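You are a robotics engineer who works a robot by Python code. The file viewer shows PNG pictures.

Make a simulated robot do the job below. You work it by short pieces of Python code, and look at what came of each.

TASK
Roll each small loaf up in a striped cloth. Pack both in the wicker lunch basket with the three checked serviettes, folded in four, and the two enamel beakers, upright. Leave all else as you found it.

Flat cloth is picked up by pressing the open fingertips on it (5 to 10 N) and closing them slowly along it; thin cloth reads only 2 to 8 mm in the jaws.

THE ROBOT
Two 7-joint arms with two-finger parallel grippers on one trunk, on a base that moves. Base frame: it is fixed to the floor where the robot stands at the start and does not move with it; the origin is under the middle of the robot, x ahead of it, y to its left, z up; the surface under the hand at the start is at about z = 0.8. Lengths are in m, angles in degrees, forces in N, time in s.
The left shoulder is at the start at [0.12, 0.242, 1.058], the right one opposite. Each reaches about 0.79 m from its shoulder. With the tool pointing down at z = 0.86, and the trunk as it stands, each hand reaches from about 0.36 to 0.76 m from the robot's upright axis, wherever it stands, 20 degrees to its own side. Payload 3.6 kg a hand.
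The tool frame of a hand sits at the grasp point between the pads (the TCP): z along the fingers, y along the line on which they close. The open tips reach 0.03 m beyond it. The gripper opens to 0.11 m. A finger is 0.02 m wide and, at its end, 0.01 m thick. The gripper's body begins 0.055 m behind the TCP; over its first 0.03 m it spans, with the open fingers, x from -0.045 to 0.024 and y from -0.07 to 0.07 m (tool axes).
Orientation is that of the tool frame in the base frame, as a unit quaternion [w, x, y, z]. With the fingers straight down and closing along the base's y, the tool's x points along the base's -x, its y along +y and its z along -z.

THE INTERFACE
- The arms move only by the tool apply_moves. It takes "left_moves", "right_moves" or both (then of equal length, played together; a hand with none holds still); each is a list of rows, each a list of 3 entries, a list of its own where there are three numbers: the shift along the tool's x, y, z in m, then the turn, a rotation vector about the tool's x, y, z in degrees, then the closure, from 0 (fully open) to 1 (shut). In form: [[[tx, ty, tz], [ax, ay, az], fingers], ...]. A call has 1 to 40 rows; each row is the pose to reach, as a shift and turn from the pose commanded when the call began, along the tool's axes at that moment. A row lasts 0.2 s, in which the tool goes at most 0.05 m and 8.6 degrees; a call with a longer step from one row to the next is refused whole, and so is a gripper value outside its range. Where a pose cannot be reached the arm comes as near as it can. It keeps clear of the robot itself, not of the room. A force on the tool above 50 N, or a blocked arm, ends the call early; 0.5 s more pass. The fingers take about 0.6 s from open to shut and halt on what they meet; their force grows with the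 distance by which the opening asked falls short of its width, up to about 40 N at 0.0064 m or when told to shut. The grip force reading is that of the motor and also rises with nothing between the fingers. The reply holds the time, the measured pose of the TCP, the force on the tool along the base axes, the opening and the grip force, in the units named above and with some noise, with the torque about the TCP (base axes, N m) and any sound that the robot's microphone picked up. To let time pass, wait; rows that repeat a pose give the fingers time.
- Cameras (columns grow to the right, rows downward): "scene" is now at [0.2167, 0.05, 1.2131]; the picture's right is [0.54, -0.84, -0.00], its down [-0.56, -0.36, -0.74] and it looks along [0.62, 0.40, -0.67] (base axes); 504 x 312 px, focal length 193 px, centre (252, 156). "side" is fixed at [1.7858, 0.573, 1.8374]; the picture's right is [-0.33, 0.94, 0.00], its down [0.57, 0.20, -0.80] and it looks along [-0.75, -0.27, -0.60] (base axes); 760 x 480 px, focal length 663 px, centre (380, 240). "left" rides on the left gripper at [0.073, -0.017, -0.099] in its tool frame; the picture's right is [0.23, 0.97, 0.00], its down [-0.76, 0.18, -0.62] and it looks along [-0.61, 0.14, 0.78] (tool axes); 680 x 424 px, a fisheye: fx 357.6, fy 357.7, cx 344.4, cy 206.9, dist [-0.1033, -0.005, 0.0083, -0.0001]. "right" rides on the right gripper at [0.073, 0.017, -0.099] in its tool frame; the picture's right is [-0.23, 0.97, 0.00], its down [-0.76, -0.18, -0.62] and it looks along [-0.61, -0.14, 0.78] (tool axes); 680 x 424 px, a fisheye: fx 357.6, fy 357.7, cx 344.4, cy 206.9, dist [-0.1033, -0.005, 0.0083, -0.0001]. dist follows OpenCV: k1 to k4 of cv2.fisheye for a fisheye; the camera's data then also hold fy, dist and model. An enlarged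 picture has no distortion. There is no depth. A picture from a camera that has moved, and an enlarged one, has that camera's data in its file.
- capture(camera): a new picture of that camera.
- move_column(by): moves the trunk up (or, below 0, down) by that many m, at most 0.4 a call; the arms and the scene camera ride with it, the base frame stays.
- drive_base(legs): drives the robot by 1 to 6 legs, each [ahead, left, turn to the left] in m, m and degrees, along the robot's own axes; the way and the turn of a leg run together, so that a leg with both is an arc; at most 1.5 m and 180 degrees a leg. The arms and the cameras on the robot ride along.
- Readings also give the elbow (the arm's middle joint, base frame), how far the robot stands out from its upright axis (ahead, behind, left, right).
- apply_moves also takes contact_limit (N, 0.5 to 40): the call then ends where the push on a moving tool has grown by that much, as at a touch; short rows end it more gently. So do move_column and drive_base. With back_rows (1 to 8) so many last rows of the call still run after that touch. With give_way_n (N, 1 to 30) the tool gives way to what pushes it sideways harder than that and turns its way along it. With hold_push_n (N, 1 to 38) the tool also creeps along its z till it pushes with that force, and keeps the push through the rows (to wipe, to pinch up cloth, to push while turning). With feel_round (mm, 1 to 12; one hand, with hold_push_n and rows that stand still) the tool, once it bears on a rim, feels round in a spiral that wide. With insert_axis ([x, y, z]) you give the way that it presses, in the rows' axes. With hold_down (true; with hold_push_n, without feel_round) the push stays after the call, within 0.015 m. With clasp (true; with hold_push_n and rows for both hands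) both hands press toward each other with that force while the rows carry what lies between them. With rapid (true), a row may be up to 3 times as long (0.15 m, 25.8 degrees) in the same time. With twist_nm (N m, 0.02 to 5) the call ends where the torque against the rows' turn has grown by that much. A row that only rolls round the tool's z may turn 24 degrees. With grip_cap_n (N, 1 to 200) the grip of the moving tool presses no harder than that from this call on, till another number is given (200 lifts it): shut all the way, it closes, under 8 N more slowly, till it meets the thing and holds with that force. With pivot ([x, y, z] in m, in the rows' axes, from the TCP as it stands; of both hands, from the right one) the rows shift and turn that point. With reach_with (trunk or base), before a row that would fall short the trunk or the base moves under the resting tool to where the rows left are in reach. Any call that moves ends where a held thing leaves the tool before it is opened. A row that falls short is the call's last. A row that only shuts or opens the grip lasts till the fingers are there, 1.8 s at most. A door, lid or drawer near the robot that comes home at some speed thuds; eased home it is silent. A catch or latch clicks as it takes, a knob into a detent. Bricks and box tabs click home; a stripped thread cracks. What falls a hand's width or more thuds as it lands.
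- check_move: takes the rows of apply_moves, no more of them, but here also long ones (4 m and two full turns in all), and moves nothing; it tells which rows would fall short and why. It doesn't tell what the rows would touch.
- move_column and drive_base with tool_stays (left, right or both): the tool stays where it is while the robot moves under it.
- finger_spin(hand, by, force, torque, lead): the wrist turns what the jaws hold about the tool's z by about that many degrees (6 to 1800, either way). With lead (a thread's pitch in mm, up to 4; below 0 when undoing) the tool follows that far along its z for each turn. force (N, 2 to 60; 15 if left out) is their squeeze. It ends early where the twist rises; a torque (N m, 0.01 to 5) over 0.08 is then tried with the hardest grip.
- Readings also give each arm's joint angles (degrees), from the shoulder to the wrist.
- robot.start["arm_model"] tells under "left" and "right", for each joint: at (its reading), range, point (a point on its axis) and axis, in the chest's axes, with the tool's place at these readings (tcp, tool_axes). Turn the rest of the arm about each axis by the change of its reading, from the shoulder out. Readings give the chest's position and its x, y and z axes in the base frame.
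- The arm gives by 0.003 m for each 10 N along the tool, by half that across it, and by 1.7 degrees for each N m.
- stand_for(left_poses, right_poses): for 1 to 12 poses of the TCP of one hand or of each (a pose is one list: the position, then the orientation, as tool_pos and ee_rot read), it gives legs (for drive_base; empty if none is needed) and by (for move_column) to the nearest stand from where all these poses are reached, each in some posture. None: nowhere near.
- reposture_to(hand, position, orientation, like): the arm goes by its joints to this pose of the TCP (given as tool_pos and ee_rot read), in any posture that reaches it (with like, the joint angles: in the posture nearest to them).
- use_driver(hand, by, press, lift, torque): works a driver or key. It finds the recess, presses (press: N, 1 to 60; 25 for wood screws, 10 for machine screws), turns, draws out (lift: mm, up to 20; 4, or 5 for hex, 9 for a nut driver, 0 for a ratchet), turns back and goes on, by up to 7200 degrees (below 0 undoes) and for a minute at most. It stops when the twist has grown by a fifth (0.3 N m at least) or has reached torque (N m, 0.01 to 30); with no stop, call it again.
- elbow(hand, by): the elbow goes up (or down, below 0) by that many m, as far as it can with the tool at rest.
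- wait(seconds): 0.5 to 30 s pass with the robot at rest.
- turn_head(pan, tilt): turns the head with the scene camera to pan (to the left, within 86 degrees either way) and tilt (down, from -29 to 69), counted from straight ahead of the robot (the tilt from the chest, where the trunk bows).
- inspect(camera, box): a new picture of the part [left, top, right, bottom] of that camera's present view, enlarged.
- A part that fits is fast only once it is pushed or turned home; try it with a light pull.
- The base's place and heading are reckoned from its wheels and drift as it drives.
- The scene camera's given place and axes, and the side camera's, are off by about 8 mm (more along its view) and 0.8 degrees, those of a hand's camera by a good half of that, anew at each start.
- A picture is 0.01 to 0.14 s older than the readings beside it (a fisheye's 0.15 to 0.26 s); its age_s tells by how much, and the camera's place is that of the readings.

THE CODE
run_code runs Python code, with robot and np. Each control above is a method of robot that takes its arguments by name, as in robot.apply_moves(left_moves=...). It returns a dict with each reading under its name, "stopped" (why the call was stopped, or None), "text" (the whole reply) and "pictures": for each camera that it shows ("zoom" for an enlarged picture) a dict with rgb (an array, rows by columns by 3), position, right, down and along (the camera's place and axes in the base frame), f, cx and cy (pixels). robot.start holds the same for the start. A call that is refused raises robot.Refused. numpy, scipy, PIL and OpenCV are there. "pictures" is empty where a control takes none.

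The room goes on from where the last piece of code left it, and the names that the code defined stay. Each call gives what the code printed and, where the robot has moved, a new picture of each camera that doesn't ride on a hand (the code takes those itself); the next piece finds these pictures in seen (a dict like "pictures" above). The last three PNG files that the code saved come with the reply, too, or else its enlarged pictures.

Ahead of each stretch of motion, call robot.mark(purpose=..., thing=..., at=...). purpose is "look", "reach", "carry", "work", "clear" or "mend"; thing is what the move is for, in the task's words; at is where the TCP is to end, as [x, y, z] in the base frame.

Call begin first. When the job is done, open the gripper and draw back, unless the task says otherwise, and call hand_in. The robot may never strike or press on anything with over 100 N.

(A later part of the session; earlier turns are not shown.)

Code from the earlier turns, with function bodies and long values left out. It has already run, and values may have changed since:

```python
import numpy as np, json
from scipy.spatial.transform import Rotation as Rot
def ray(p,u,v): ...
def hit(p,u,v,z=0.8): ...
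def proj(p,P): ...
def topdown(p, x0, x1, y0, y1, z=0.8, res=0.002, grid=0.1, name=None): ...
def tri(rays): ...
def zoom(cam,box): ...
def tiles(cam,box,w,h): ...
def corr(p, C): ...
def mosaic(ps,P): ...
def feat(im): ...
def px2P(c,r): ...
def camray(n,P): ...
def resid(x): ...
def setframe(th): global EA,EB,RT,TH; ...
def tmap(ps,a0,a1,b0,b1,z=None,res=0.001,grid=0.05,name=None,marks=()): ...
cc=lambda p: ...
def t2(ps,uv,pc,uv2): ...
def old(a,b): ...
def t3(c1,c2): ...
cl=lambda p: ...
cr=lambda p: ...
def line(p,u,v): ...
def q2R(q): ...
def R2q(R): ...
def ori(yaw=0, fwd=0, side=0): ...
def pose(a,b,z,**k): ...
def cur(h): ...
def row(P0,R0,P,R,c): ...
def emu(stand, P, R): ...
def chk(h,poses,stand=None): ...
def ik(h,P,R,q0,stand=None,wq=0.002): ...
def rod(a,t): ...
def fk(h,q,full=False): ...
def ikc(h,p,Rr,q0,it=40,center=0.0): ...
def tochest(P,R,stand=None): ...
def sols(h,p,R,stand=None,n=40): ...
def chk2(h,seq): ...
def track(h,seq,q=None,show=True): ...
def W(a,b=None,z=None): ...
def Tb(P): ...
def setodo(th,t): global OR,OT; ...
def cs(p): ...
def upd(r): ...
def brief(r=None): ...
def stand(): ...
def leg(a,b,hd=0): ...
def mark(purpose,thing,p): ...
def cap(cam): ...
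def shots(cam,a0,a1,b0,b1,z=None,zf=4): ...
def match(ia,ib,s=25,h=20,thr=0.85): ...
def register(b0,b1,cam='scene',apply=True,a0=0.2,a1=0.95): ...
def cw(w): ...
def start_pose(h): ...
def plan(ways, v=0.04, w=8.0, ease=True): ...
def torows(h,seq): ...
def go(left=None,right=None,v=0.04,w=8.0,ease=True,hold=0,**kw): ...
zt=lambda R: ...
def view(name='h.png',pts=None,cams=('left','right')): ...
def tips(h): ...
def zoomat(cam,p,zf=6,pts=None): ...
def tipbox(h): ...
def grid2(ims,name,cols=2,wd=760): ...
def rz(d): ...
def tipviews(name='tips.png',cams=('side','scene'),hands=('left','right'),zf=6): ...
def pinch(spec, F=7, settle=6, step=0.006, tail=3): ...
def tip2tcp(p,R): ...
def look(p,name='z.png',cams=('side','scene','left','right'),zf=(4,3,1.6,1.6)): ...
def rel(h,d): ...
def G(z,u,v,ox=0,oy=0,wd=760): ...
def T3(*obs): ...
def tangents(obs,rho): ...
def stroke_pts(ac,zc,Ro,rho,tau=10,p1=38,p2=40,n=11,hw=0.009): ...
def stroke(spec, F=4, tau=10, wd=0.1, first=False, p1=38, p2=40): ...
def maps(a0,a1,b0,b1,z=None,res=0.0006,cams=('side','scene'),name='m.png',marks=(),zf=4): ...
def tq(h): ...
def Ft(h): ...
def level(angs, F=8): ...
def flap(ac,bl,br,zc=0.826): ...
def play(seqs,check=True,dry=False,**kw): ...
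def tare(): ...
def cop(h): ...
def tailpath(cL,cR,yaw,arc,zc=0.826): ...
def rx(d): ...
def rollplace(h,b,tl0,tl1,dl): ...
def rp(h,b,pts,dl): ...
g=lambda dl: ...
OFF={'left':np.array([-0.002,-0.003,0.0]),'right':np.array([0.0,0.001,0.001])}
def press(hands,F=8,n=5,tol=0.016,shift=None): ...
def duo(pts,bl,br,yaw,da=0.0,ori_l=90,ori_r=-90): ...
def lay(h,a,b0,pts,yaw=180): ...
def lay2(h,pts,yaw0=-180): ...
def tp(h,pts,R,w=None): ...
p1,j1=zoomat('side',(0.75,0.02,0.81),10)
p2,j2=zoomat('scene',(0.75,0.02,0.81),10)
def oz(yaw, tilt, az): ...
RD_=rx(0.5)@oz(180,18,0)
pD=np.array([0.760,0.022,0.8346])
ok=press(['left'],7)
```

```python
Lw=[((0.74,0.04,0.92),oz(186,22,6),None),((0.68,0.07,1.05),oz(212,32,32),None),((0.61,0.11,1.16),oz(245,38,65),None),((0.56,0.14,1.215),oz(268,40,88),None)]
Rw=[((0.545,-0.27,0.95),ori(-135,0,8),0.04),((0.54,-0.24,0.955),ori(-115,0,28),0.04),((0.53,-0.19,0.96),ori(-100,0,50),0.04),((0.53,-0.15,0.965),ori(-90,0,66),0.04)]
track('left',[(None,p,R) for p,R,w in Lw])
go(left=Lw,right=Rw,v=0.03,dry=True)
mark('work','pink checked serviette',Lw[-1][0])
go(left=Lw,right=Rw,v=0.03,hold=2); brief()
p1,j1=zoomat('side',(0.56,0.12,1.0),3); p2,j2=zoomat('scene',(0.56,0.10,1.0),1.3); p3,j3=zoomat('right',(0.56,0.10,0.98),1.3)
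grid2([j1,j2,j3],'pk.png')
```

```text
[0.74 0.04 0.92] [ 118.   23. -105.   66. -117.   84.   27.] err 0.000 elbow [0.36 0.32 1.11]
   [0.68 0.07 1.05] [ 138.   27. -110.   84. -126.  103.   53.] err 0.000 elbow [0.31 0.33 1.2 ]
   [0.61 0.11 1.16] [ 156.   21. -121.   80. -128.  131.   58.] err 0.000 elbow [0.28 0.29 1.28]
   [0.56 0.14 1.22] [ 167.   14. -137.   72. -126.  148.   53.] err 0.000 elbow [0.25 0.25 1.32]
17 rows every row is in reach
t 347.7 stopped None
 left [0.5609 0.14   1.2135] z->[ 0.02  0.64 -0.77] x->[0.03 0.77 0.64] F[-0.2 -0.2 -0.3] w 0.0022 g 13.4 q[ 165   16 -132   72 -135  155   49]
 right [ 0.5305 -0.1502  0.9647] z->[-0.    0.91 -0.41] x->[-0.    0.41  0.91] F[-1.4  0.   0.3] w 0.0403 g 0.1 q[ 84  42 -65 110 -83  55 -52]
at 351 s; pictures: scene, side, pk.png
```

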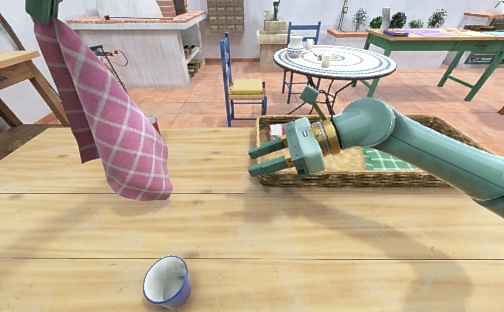

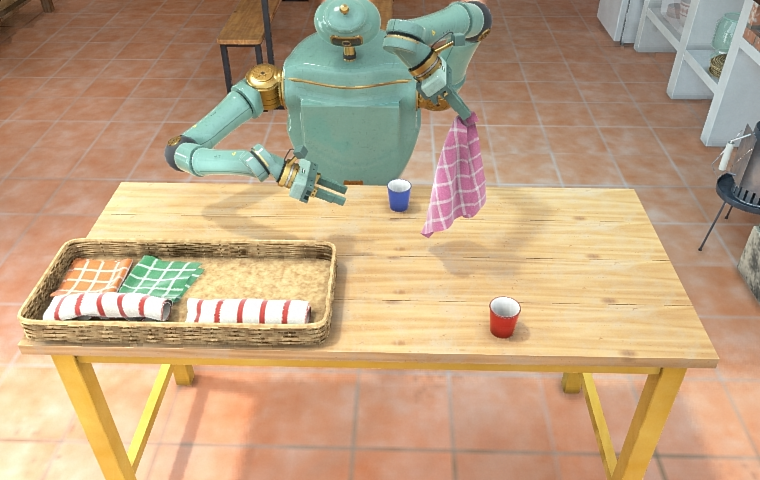

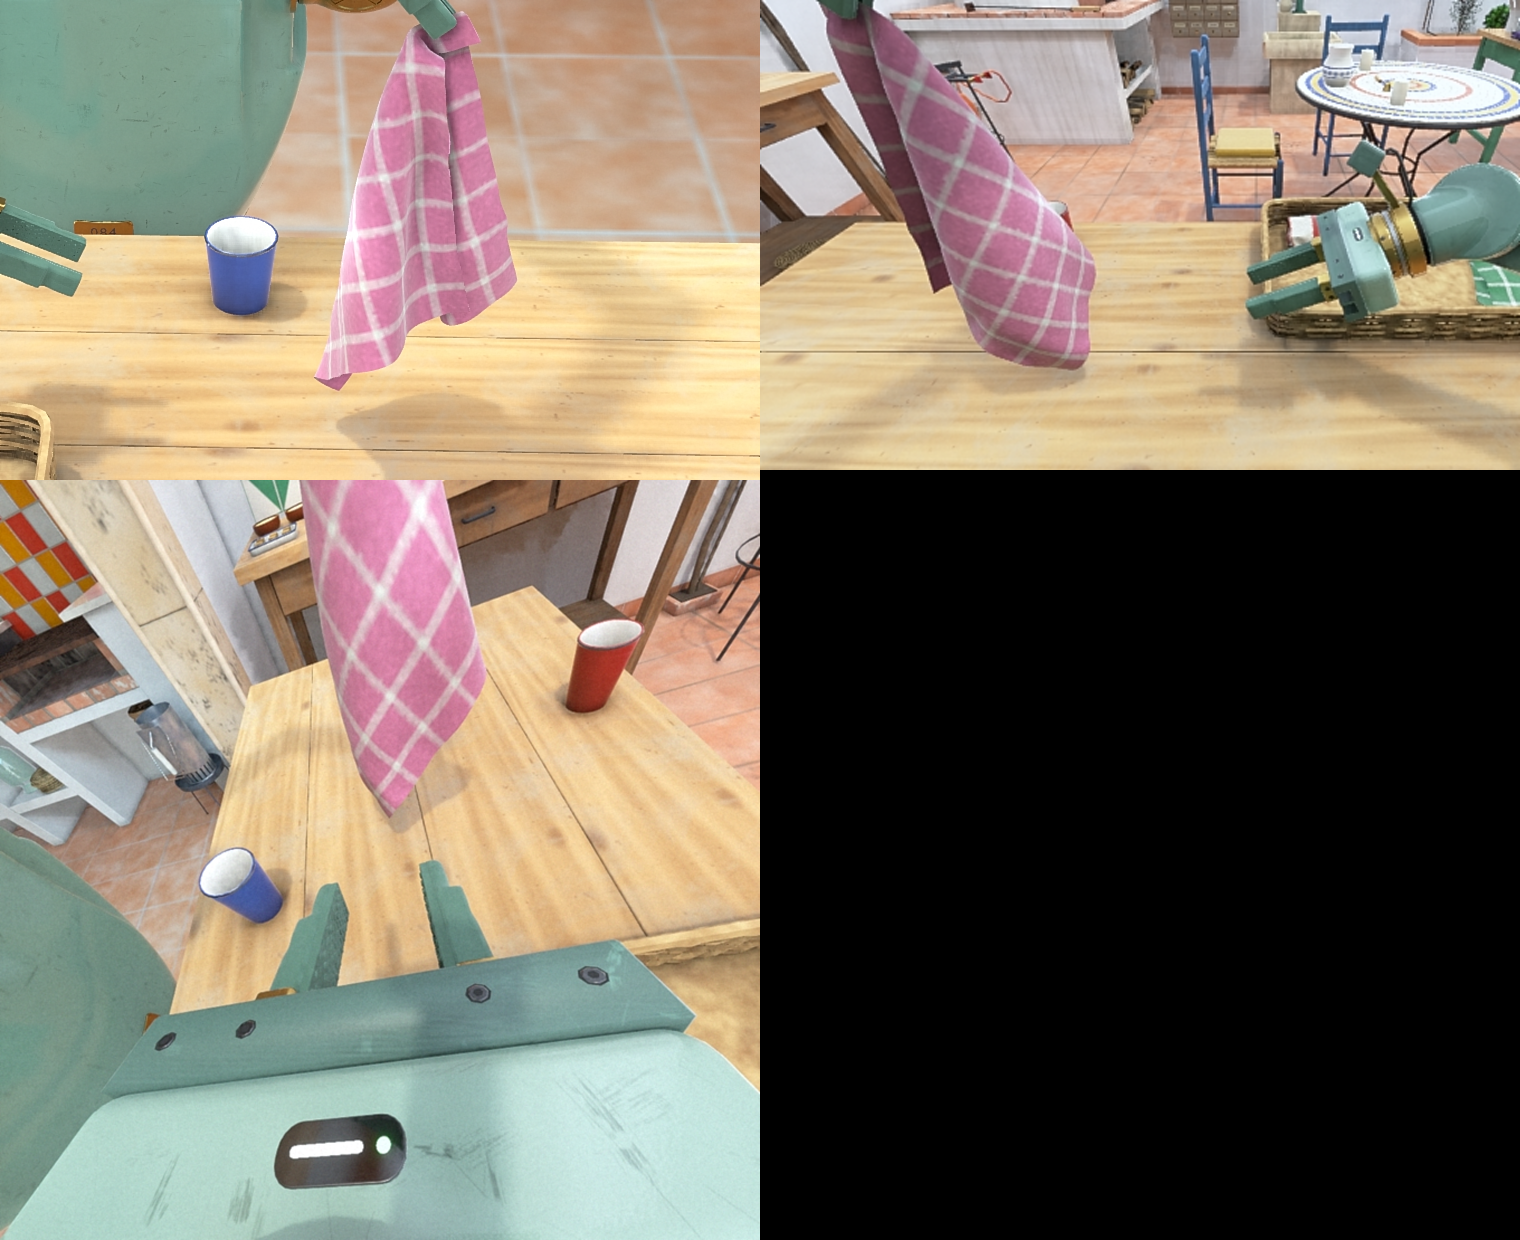

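```python
print('low',T3(G(p1,315,378),G(p2,1085,367,760),G(p3,390,818,0,480)))
print('A?',T3(G(p1,465,290),G(p3,486,675,0,480)))
print('C?',T3(G(p1,517,283),G(p2,935,292,760)))
a1,k1=zoomat('side',(0.56,0.12,0.90),6); a2,k2=zoomat('side',(0.57,0.15,1.08),6); a3,k3=zoomat('scene',(0.55,0.10,0.89),3); a4,k4=zoomat('right',(0.55,0.09,0.88),4); a5,k5=zoomat('left',(0.56,0.15,0.95),1.5)
grid2([k1,k2,k3,k4,k5],'pk.png')
```

```text
low (array([0.5264, 0.0754, 0.8363]), array([0.0053, 0.0054, 0.008 ]))
A? (array([0.6312, 0.1585, 0.9523]), array([0.0492, 0.0492]))
C? (array([0.5416, 0.2249, 0.9442]), array([0.0092, 0.0092]))
at 353 s; pictures: pk.png
```

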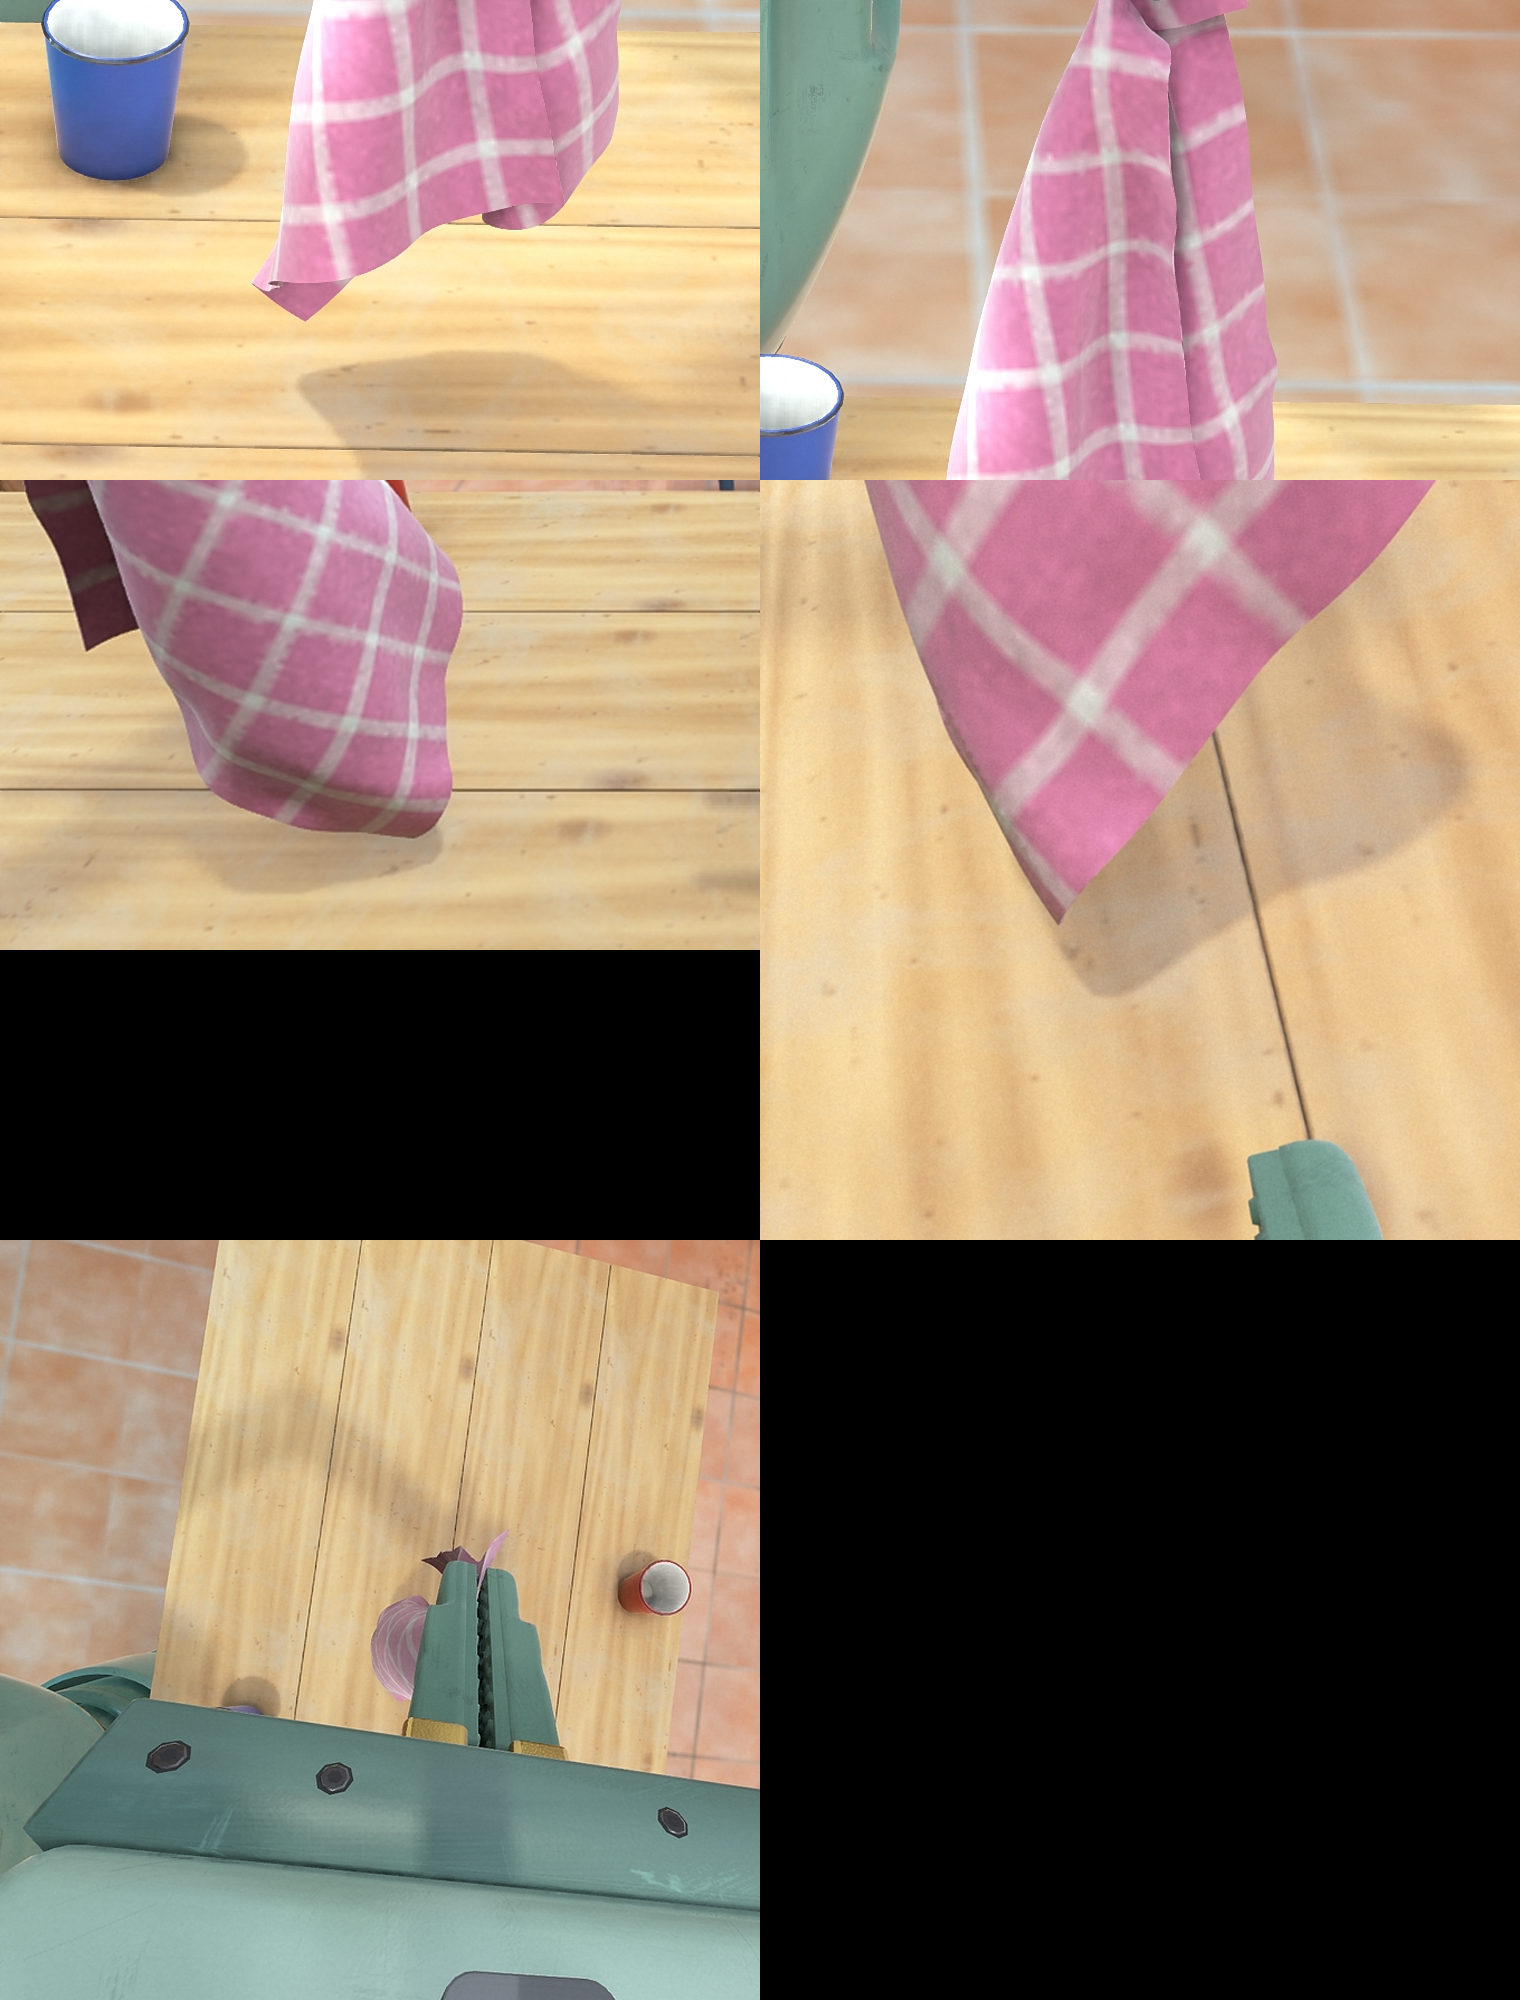

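```python
Lw=[]
for yw,tl,a,b,z in [(225,40,0.55,0.14,1.192),(180,42,0.54,0.135,1.192),(135,44,0.53,0.13,1.192),(92,45,0.525,0.125,1.192)]:
    Rr=oz(yw,tl,yw-180); Lw.append((tip2tcp((a,b,z),Rr),Rr,None))
track('left',[(None,p,R) for p,R,w in Lw])
go(left=Lw,v=0.03,w=8,dry=True)
mark('work','pink checked serviette',Lw[-1][0])
go(left=Lw,v=0.03,w=8,hold=2); brief()
p1,j1=zoomat('side',(0.53,0.11,1.0),3); p2,j2=zoomat('scene',(0.53,0.10,1.0),1.3); p3,j3=zoomat('right',(0.53,0.08,0.98),1.3)
grid2([j1,j2,j3],'pk.png')
```

```text
[0.54 0.13 1.21] [ 165.   36. -110.   99. -134.  137.   42.] err 0.000 elbow [0.2  0.34 1.29]
   [0.52 0.14 1.21] [ 150.   56.  -82.  111. -128.  122.   14.] err 0.000 elbow [0.17 0.42 1.2 ]
   [0.52 0.14 1.21] [ 132.   64.  -64.  102. -102.  110.  -30.] err 0.000 elbow [0.16 0.44 1.14]
   [0.52 0.15 1.21] [134.  56. -75.  78. -86. 126. -87.] err 0.000 elbow [0.2  0.43 1.16]
24 rows every row is in reach
t 357.8 stopped None
 left [0.5248 0.1464 1.2115] z->[ 0.02 -0.71 -0.71] x->[ 0.03 -0.71  0.71] F[ 0.   0.  -0.7] w 0.0022 g 13.6 q[138  57 -82  78 -81 123 -87]
 right [ 0.5308 -0.1497  0.9647] z->[-0.    0.91 -0.41] x->[0.   0.41 0.91] F[-1.2 -0.1  0.6] w 0.0403 g 0.1 q[ 84  42 -65 110 -83  55 -51]
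at 361 s; pictures: scene, side, pk.png
```

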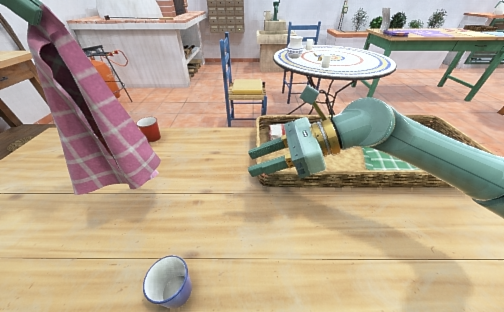

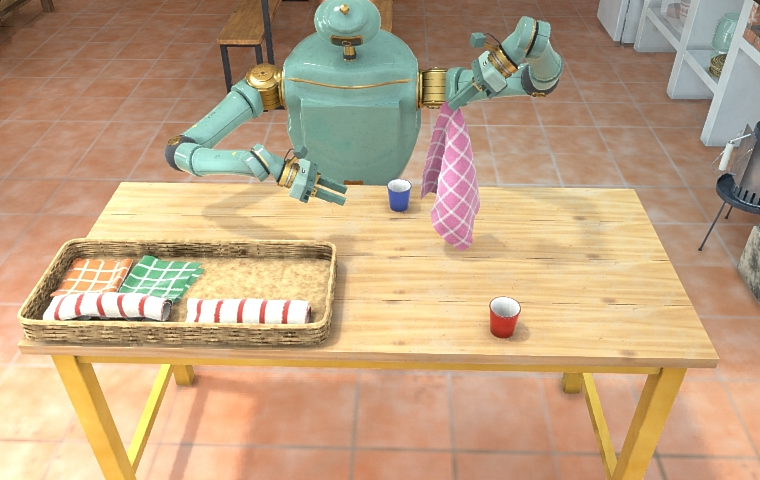

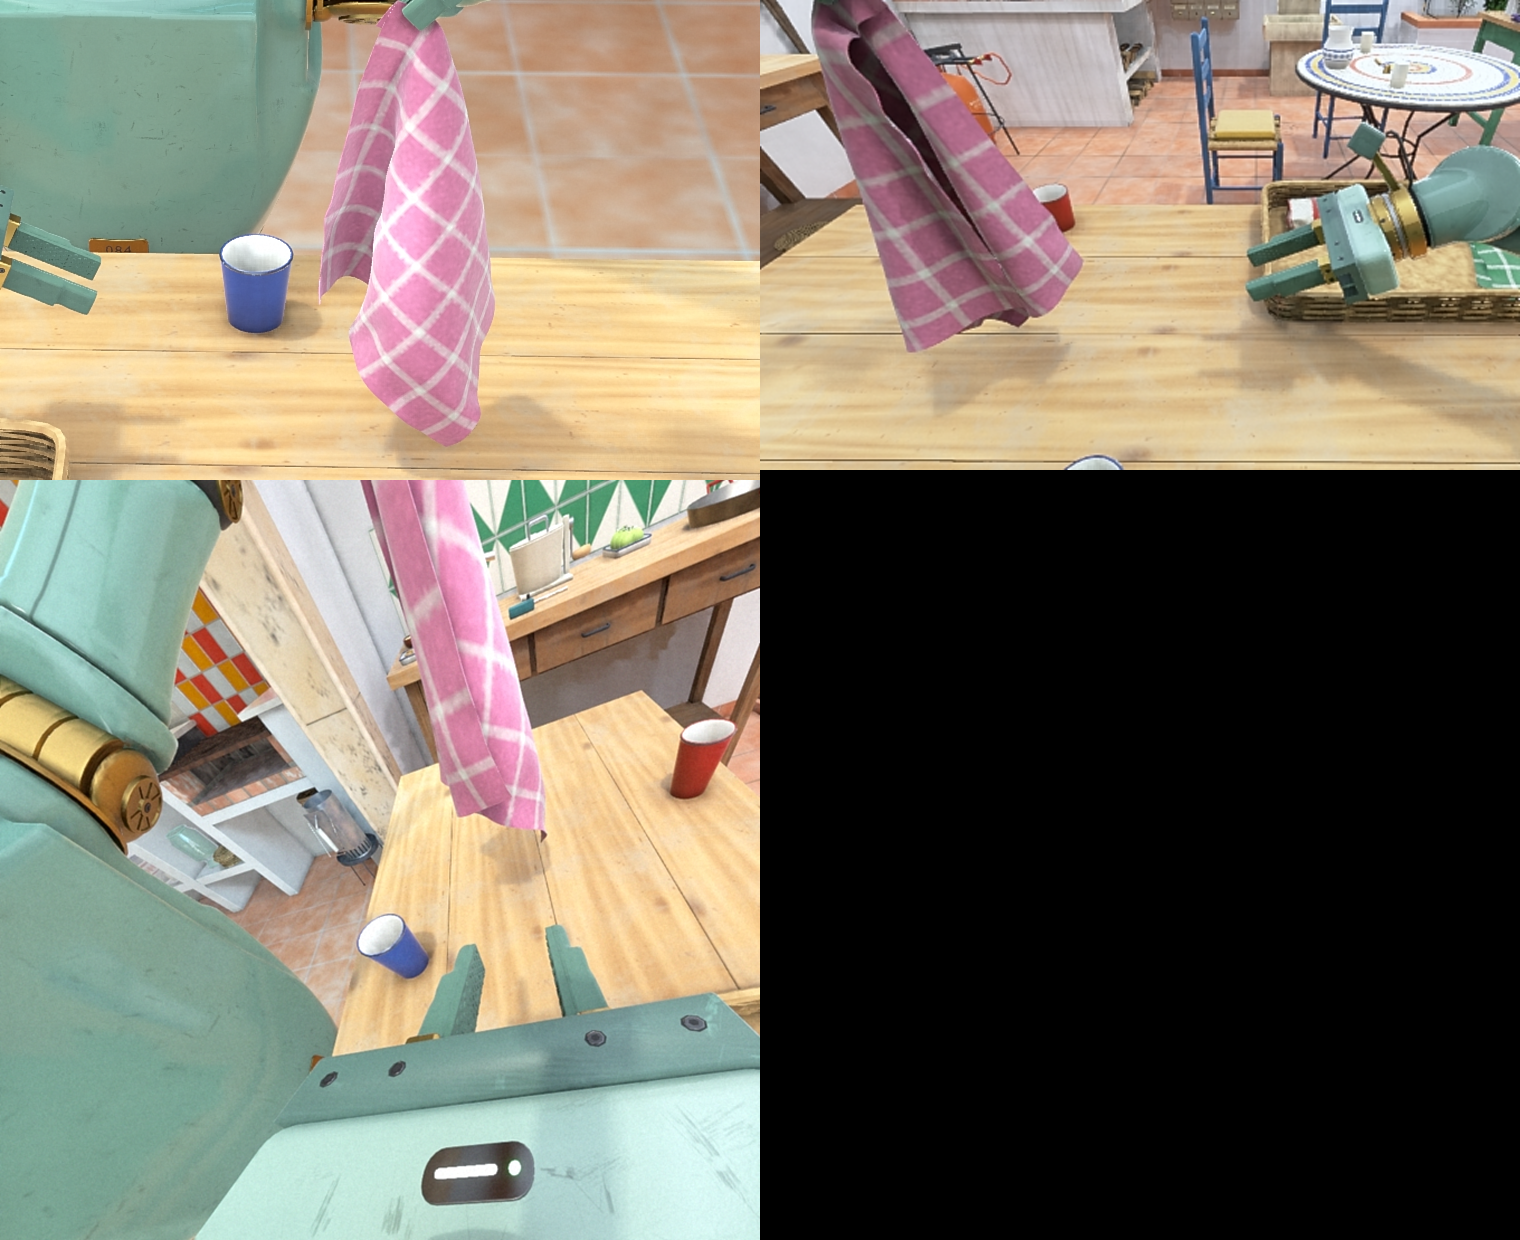

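```python
print('C',T3(G(p1,319,302),G(p2,1083,262,760),G(p3,506,802,0,480)))
C0=T3(G(p1,319,302),G(p2,1083,262,760))[0]; print(C0)
a1,k1=zoomat('side',C0+[0,0.01,0.02],9); a2,k2=zoomat('scene',C0+[0,0.01,0.02],4.5); a3,k3=zoomat('right',C0+[0,0.01,0.02],4)
grid2([k1,k2,k3],'pk.png')
```

```text
C (array([0.5445, 0.0578, 0.9498]), array([0.0033, 0.0053, 0.0054]))
[0.5498 0.0591 0.9522]
at 363 s; pictures: pk.png
```

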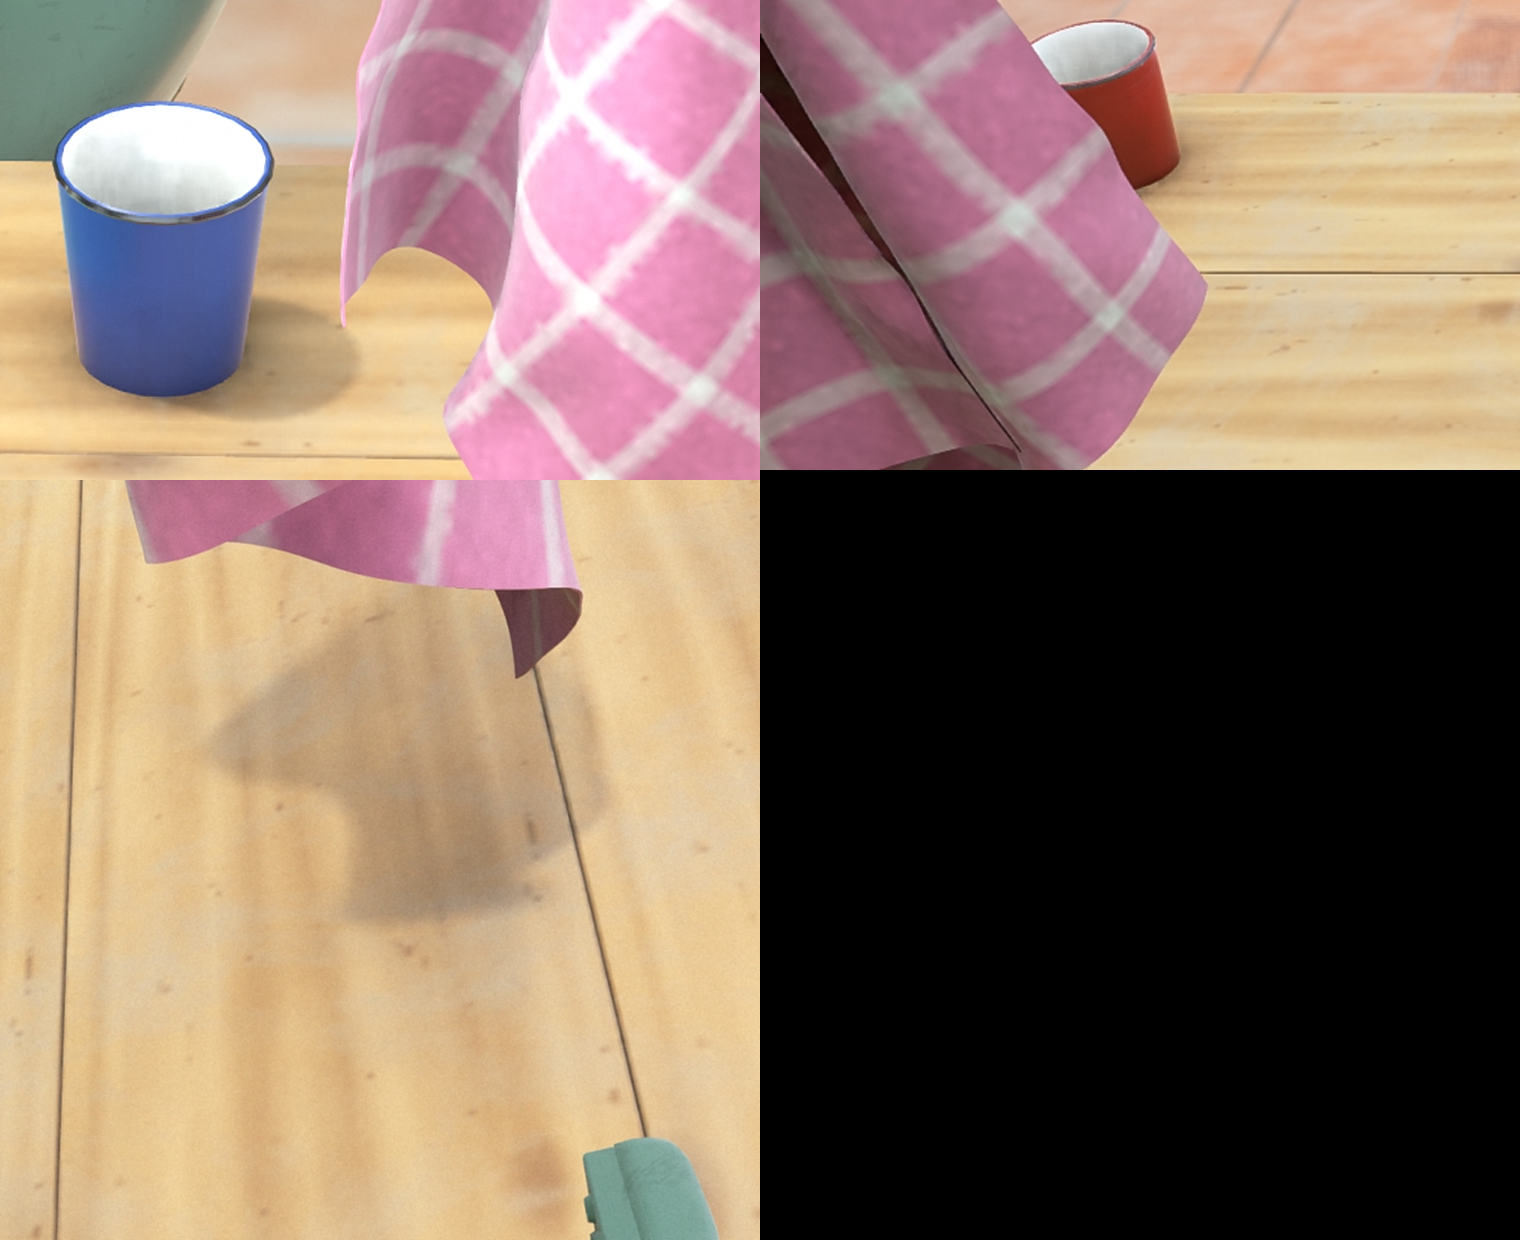

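```python
Rl=oz(55,40,-125); Lw=[(tip2tcp((0.51,0.125,1.19),Rl),Rl,None)]
Rr=oz(-67,76,113); print(np.round(zt(Rr),2))
Rw=[(tip2tcp((0.53,-0.02,0.985),Rr),Rr,0.04)]
track('left',[(None,p,R) for p,R,w in Lw]); track('right',[(None,p,R) for p,R,w in Rw]+[(None,tip2tcp((0.485,0.08,0.97),Rr),Rr)])
go(left=Lw,right=Rw,v=0.02,w=5,dry=True)
mark('reach','pink checked serviette',Rw[-1][0])
go(left=Lw,right=Rw,v=0.02,w=5,hold=2); brief()
C0=np.array([0.49,0.058,0.95])
a1,k1=zoomat('side',C0+[0,0.0,0.02],6); a2,k2=zoomat('scene',C0+[0,0.0,0.02],2.5); a3,k3=zoomat('right',C0+[0,0.0,0.0],1.6)
grid2([k1,k2,k3],'pk.png')
```

```text
[-0.38  0.89 -0.24]
   [0.52 0.14 1.21] [ 155.   38. -123.   58.  -89.  163. -165.] err 0.001 elbow [0.23 0.36 1.24]
   [ 0.54 -0.05  0.99] [ 87.  16. -64.  80. -68.  75. -85.] err 0.000 elbow [ 0.55 -0.29  0.97]
   [0.5  0.05 0.98] [ 88.   5. -71.  80. -68.  60. -76.] err 0.000 elbow [ 0.54 -0.23  0.97]
9 rows every row is in reach
t 365.0 stopped None
 left [0.5221 0.1408 1.2116] z->[-0.37 -0.53 -0.77] x->[-0.44 -0.63  0.64] F[-0.1  0.3 -0.6] w 0.0022 g 13.2 q[ 154   38 -122   58  -90  164 -166]
 right [ 0.5414 -0.0461  0.9917] z->[-0.38  0.89 -0.24] x->[-0.1   0.22  0.97] F[-2.   0.3  1. ] w 0.0403 g 0.0 q[ 86  16 -63  80 -69  76 -85]
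at 366 s; pictures: scene, side, pk.png
```

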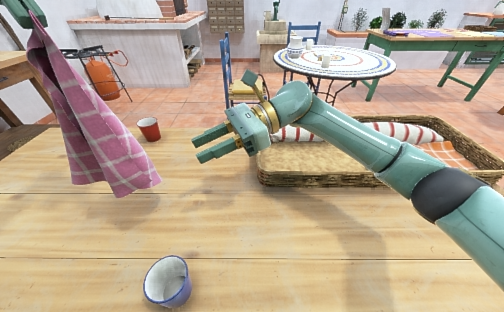

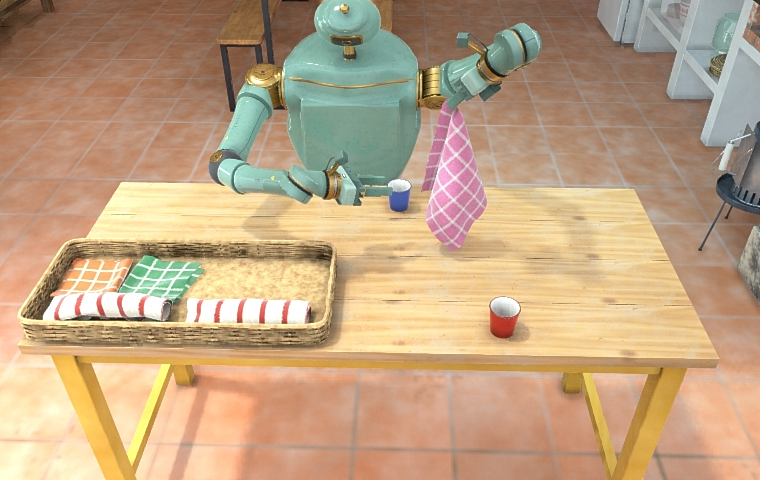

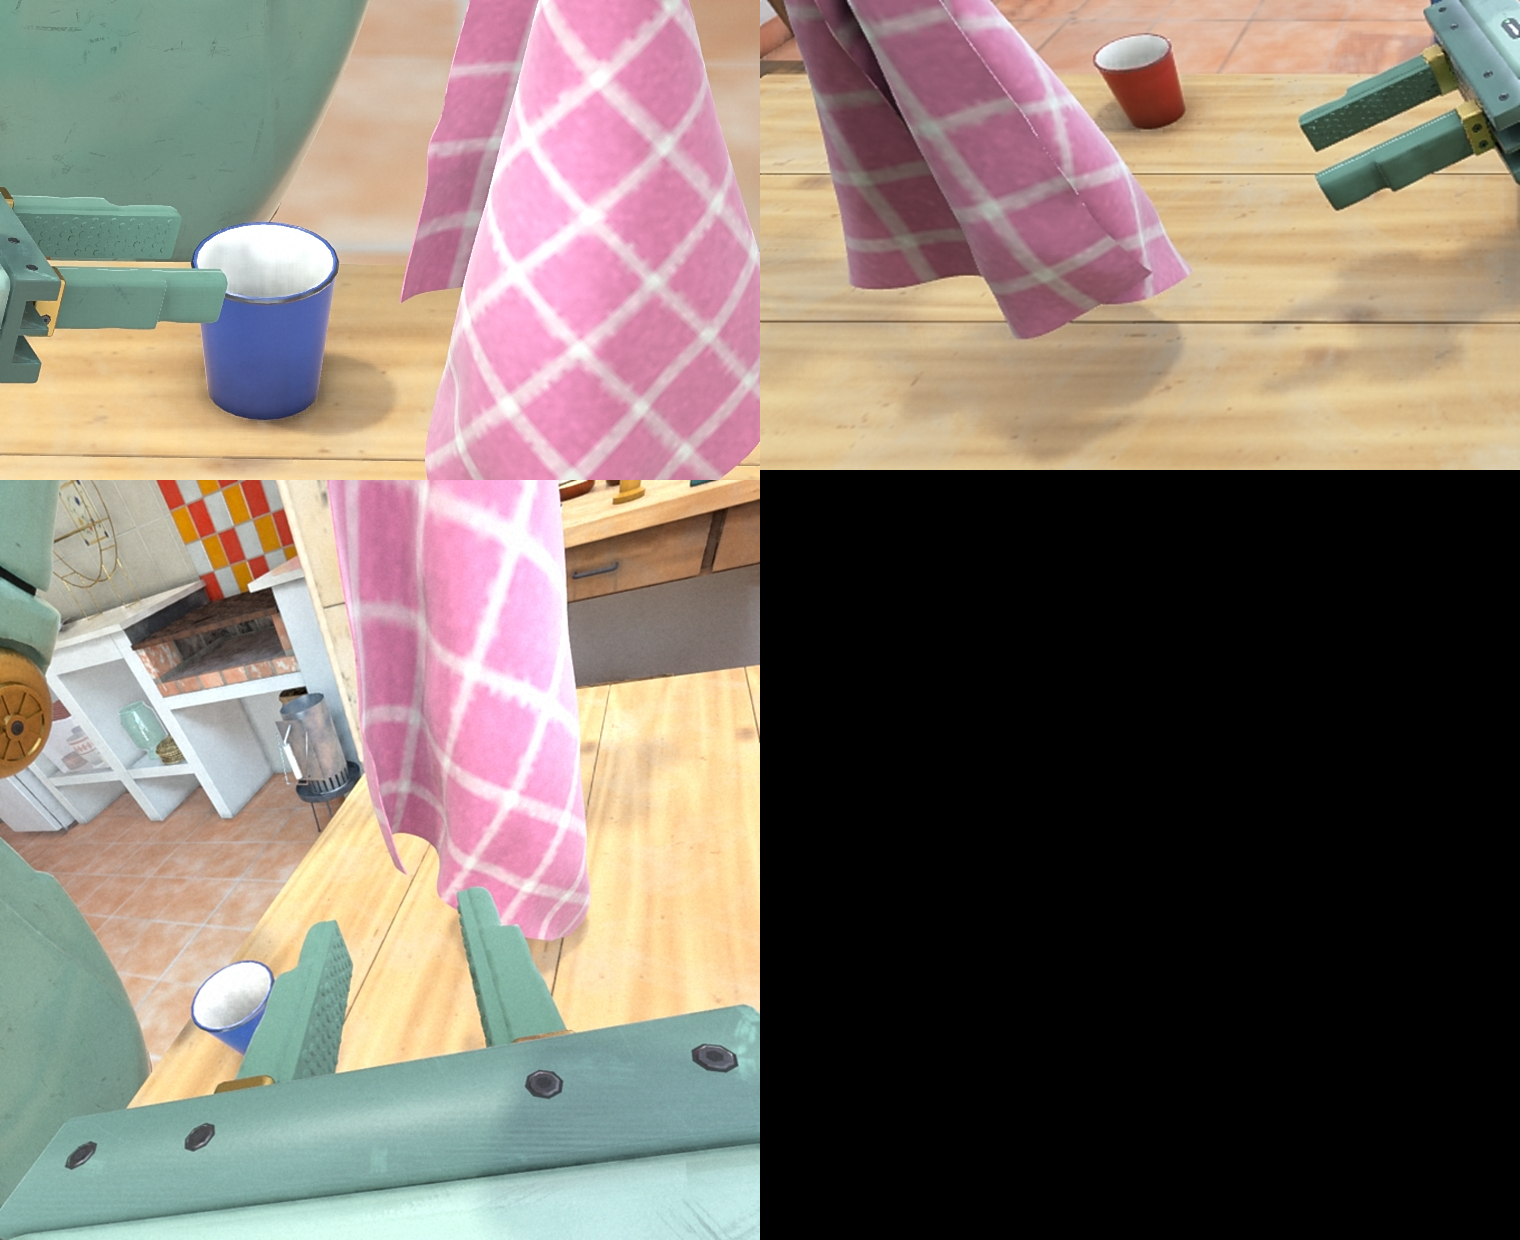

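```python
print('C',T3(G(a1,401,303),G(a2,1151,274,760)),T3(G(a1,401,303),G(a2,1151,274,760),G(a3,405,874,0,480)))
print('e1',T3(G(a1,418,228),G(a2,1108,238,760)),'e2',T3(G(a1,431,152),G(a2,1068,178,760)))
print('bottom line',T3(G(a1,437,291),G(a2,1100,305,760)))
a1,k1=zoomat('side',C0+[0,0.0,0.02],6); a2,k2=zoomat('scene',C0+[0,0.0,0.02],2.5); a3,k3=zoomat('right',C0+[0,0.0,0.0],1.6)
grid2([k1,k2,k3],'pk.png')
```

```text
C (array([0.4925, 0.0659, 0.9417]), array([0.0009, 0.0009])) (array([0.4921, 0.0657, 0.9417]), array([0.001 , 0.0009, 0.0005]))
e1 (array([0.4858, 0.0721, 0.974 ]), array([0.0007, 0.0007])) e2 (array([0.4863, 0.076 , 1.0104]), array([0.0008, 0.0008]))
bottom line (array([0.4754, 0.083 , 0.9379]), array([0.0011, 0.0011]))
at 366 s; pictures: pk.png
```

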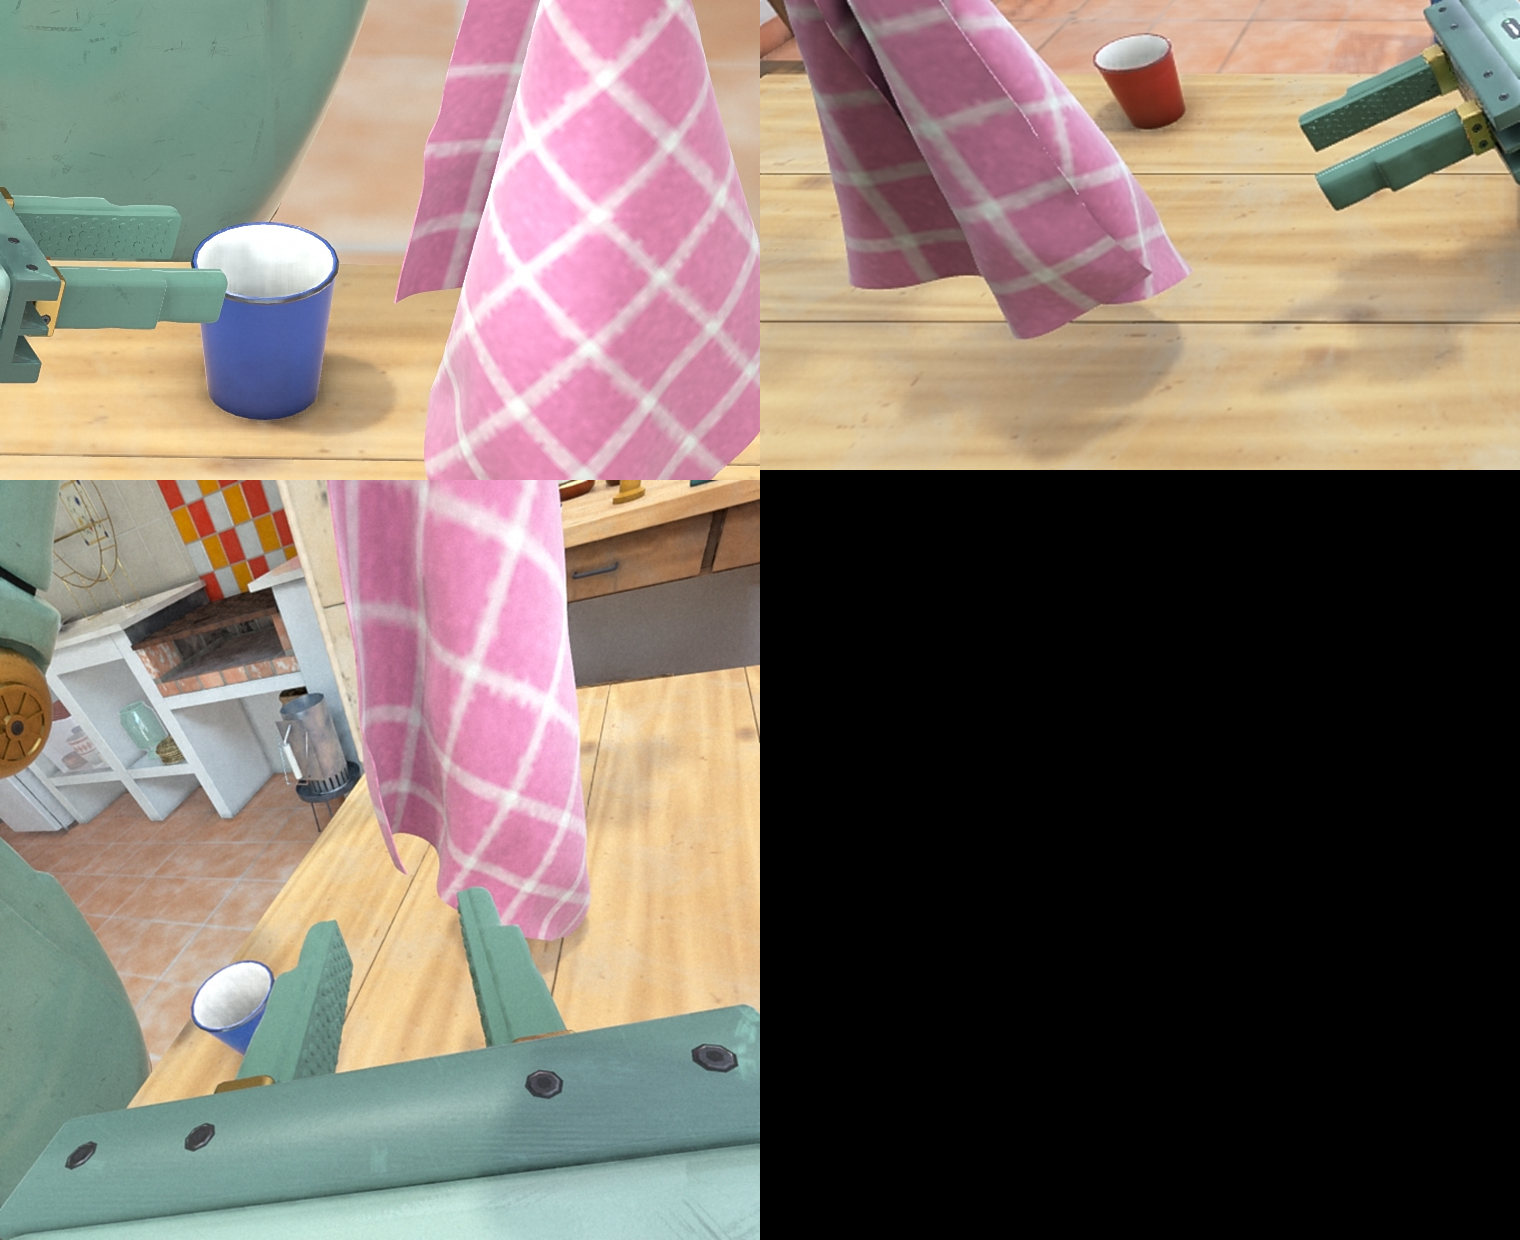

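```python
Rr=oz(-64,77,116); tipC=np.array([0.477,0.088,0.956])
Rw=[(tip2tcp(tipC-0.045*zt(Rr),Rr),Rr,0.028),(tip2tcp(tipC,Rr),Rr,0.028)]
go(right=Rw,v=[0.025,0.015],dry=True)
mark('reach','pink checked serviette',Rw[-1][0])
go(right=Rw,v=[0.025,0.015],hold=1); brief()
a1,k1=zoomat('side',C0+[0,0.0,0.02],6); a2,k2=zoomat('scene',C0+[0,0.0,0.02],2.5); a3,k3=zoomat('right',C0+[0,0.02,0.0],2)
grid2([k1,k2,k3],'pk.png')
```

```text
8 rows every row is in reach
t 368.7 stopped None
 left [0.5222 0.1411 1.2114] z->[-0.37 -0.53 -0.77] x->[-0.44 -0.63  0.64] F[-0.1  0.3 -0.5] w 0.0022 g 13.2 q[ 154   38 -122   58  -90  164 -166]
 right [0.49   0.0622 0.9619] z->[-0.43  0.87 -0.23] x->[-0.1   0.2   0.97] F[-1.7  0.4  1.1] w 0.0278 g 0.1 q[ 83   1 -68  76 -73  66 -81]
at 369 s; pictures: scene, side, pk.png
```

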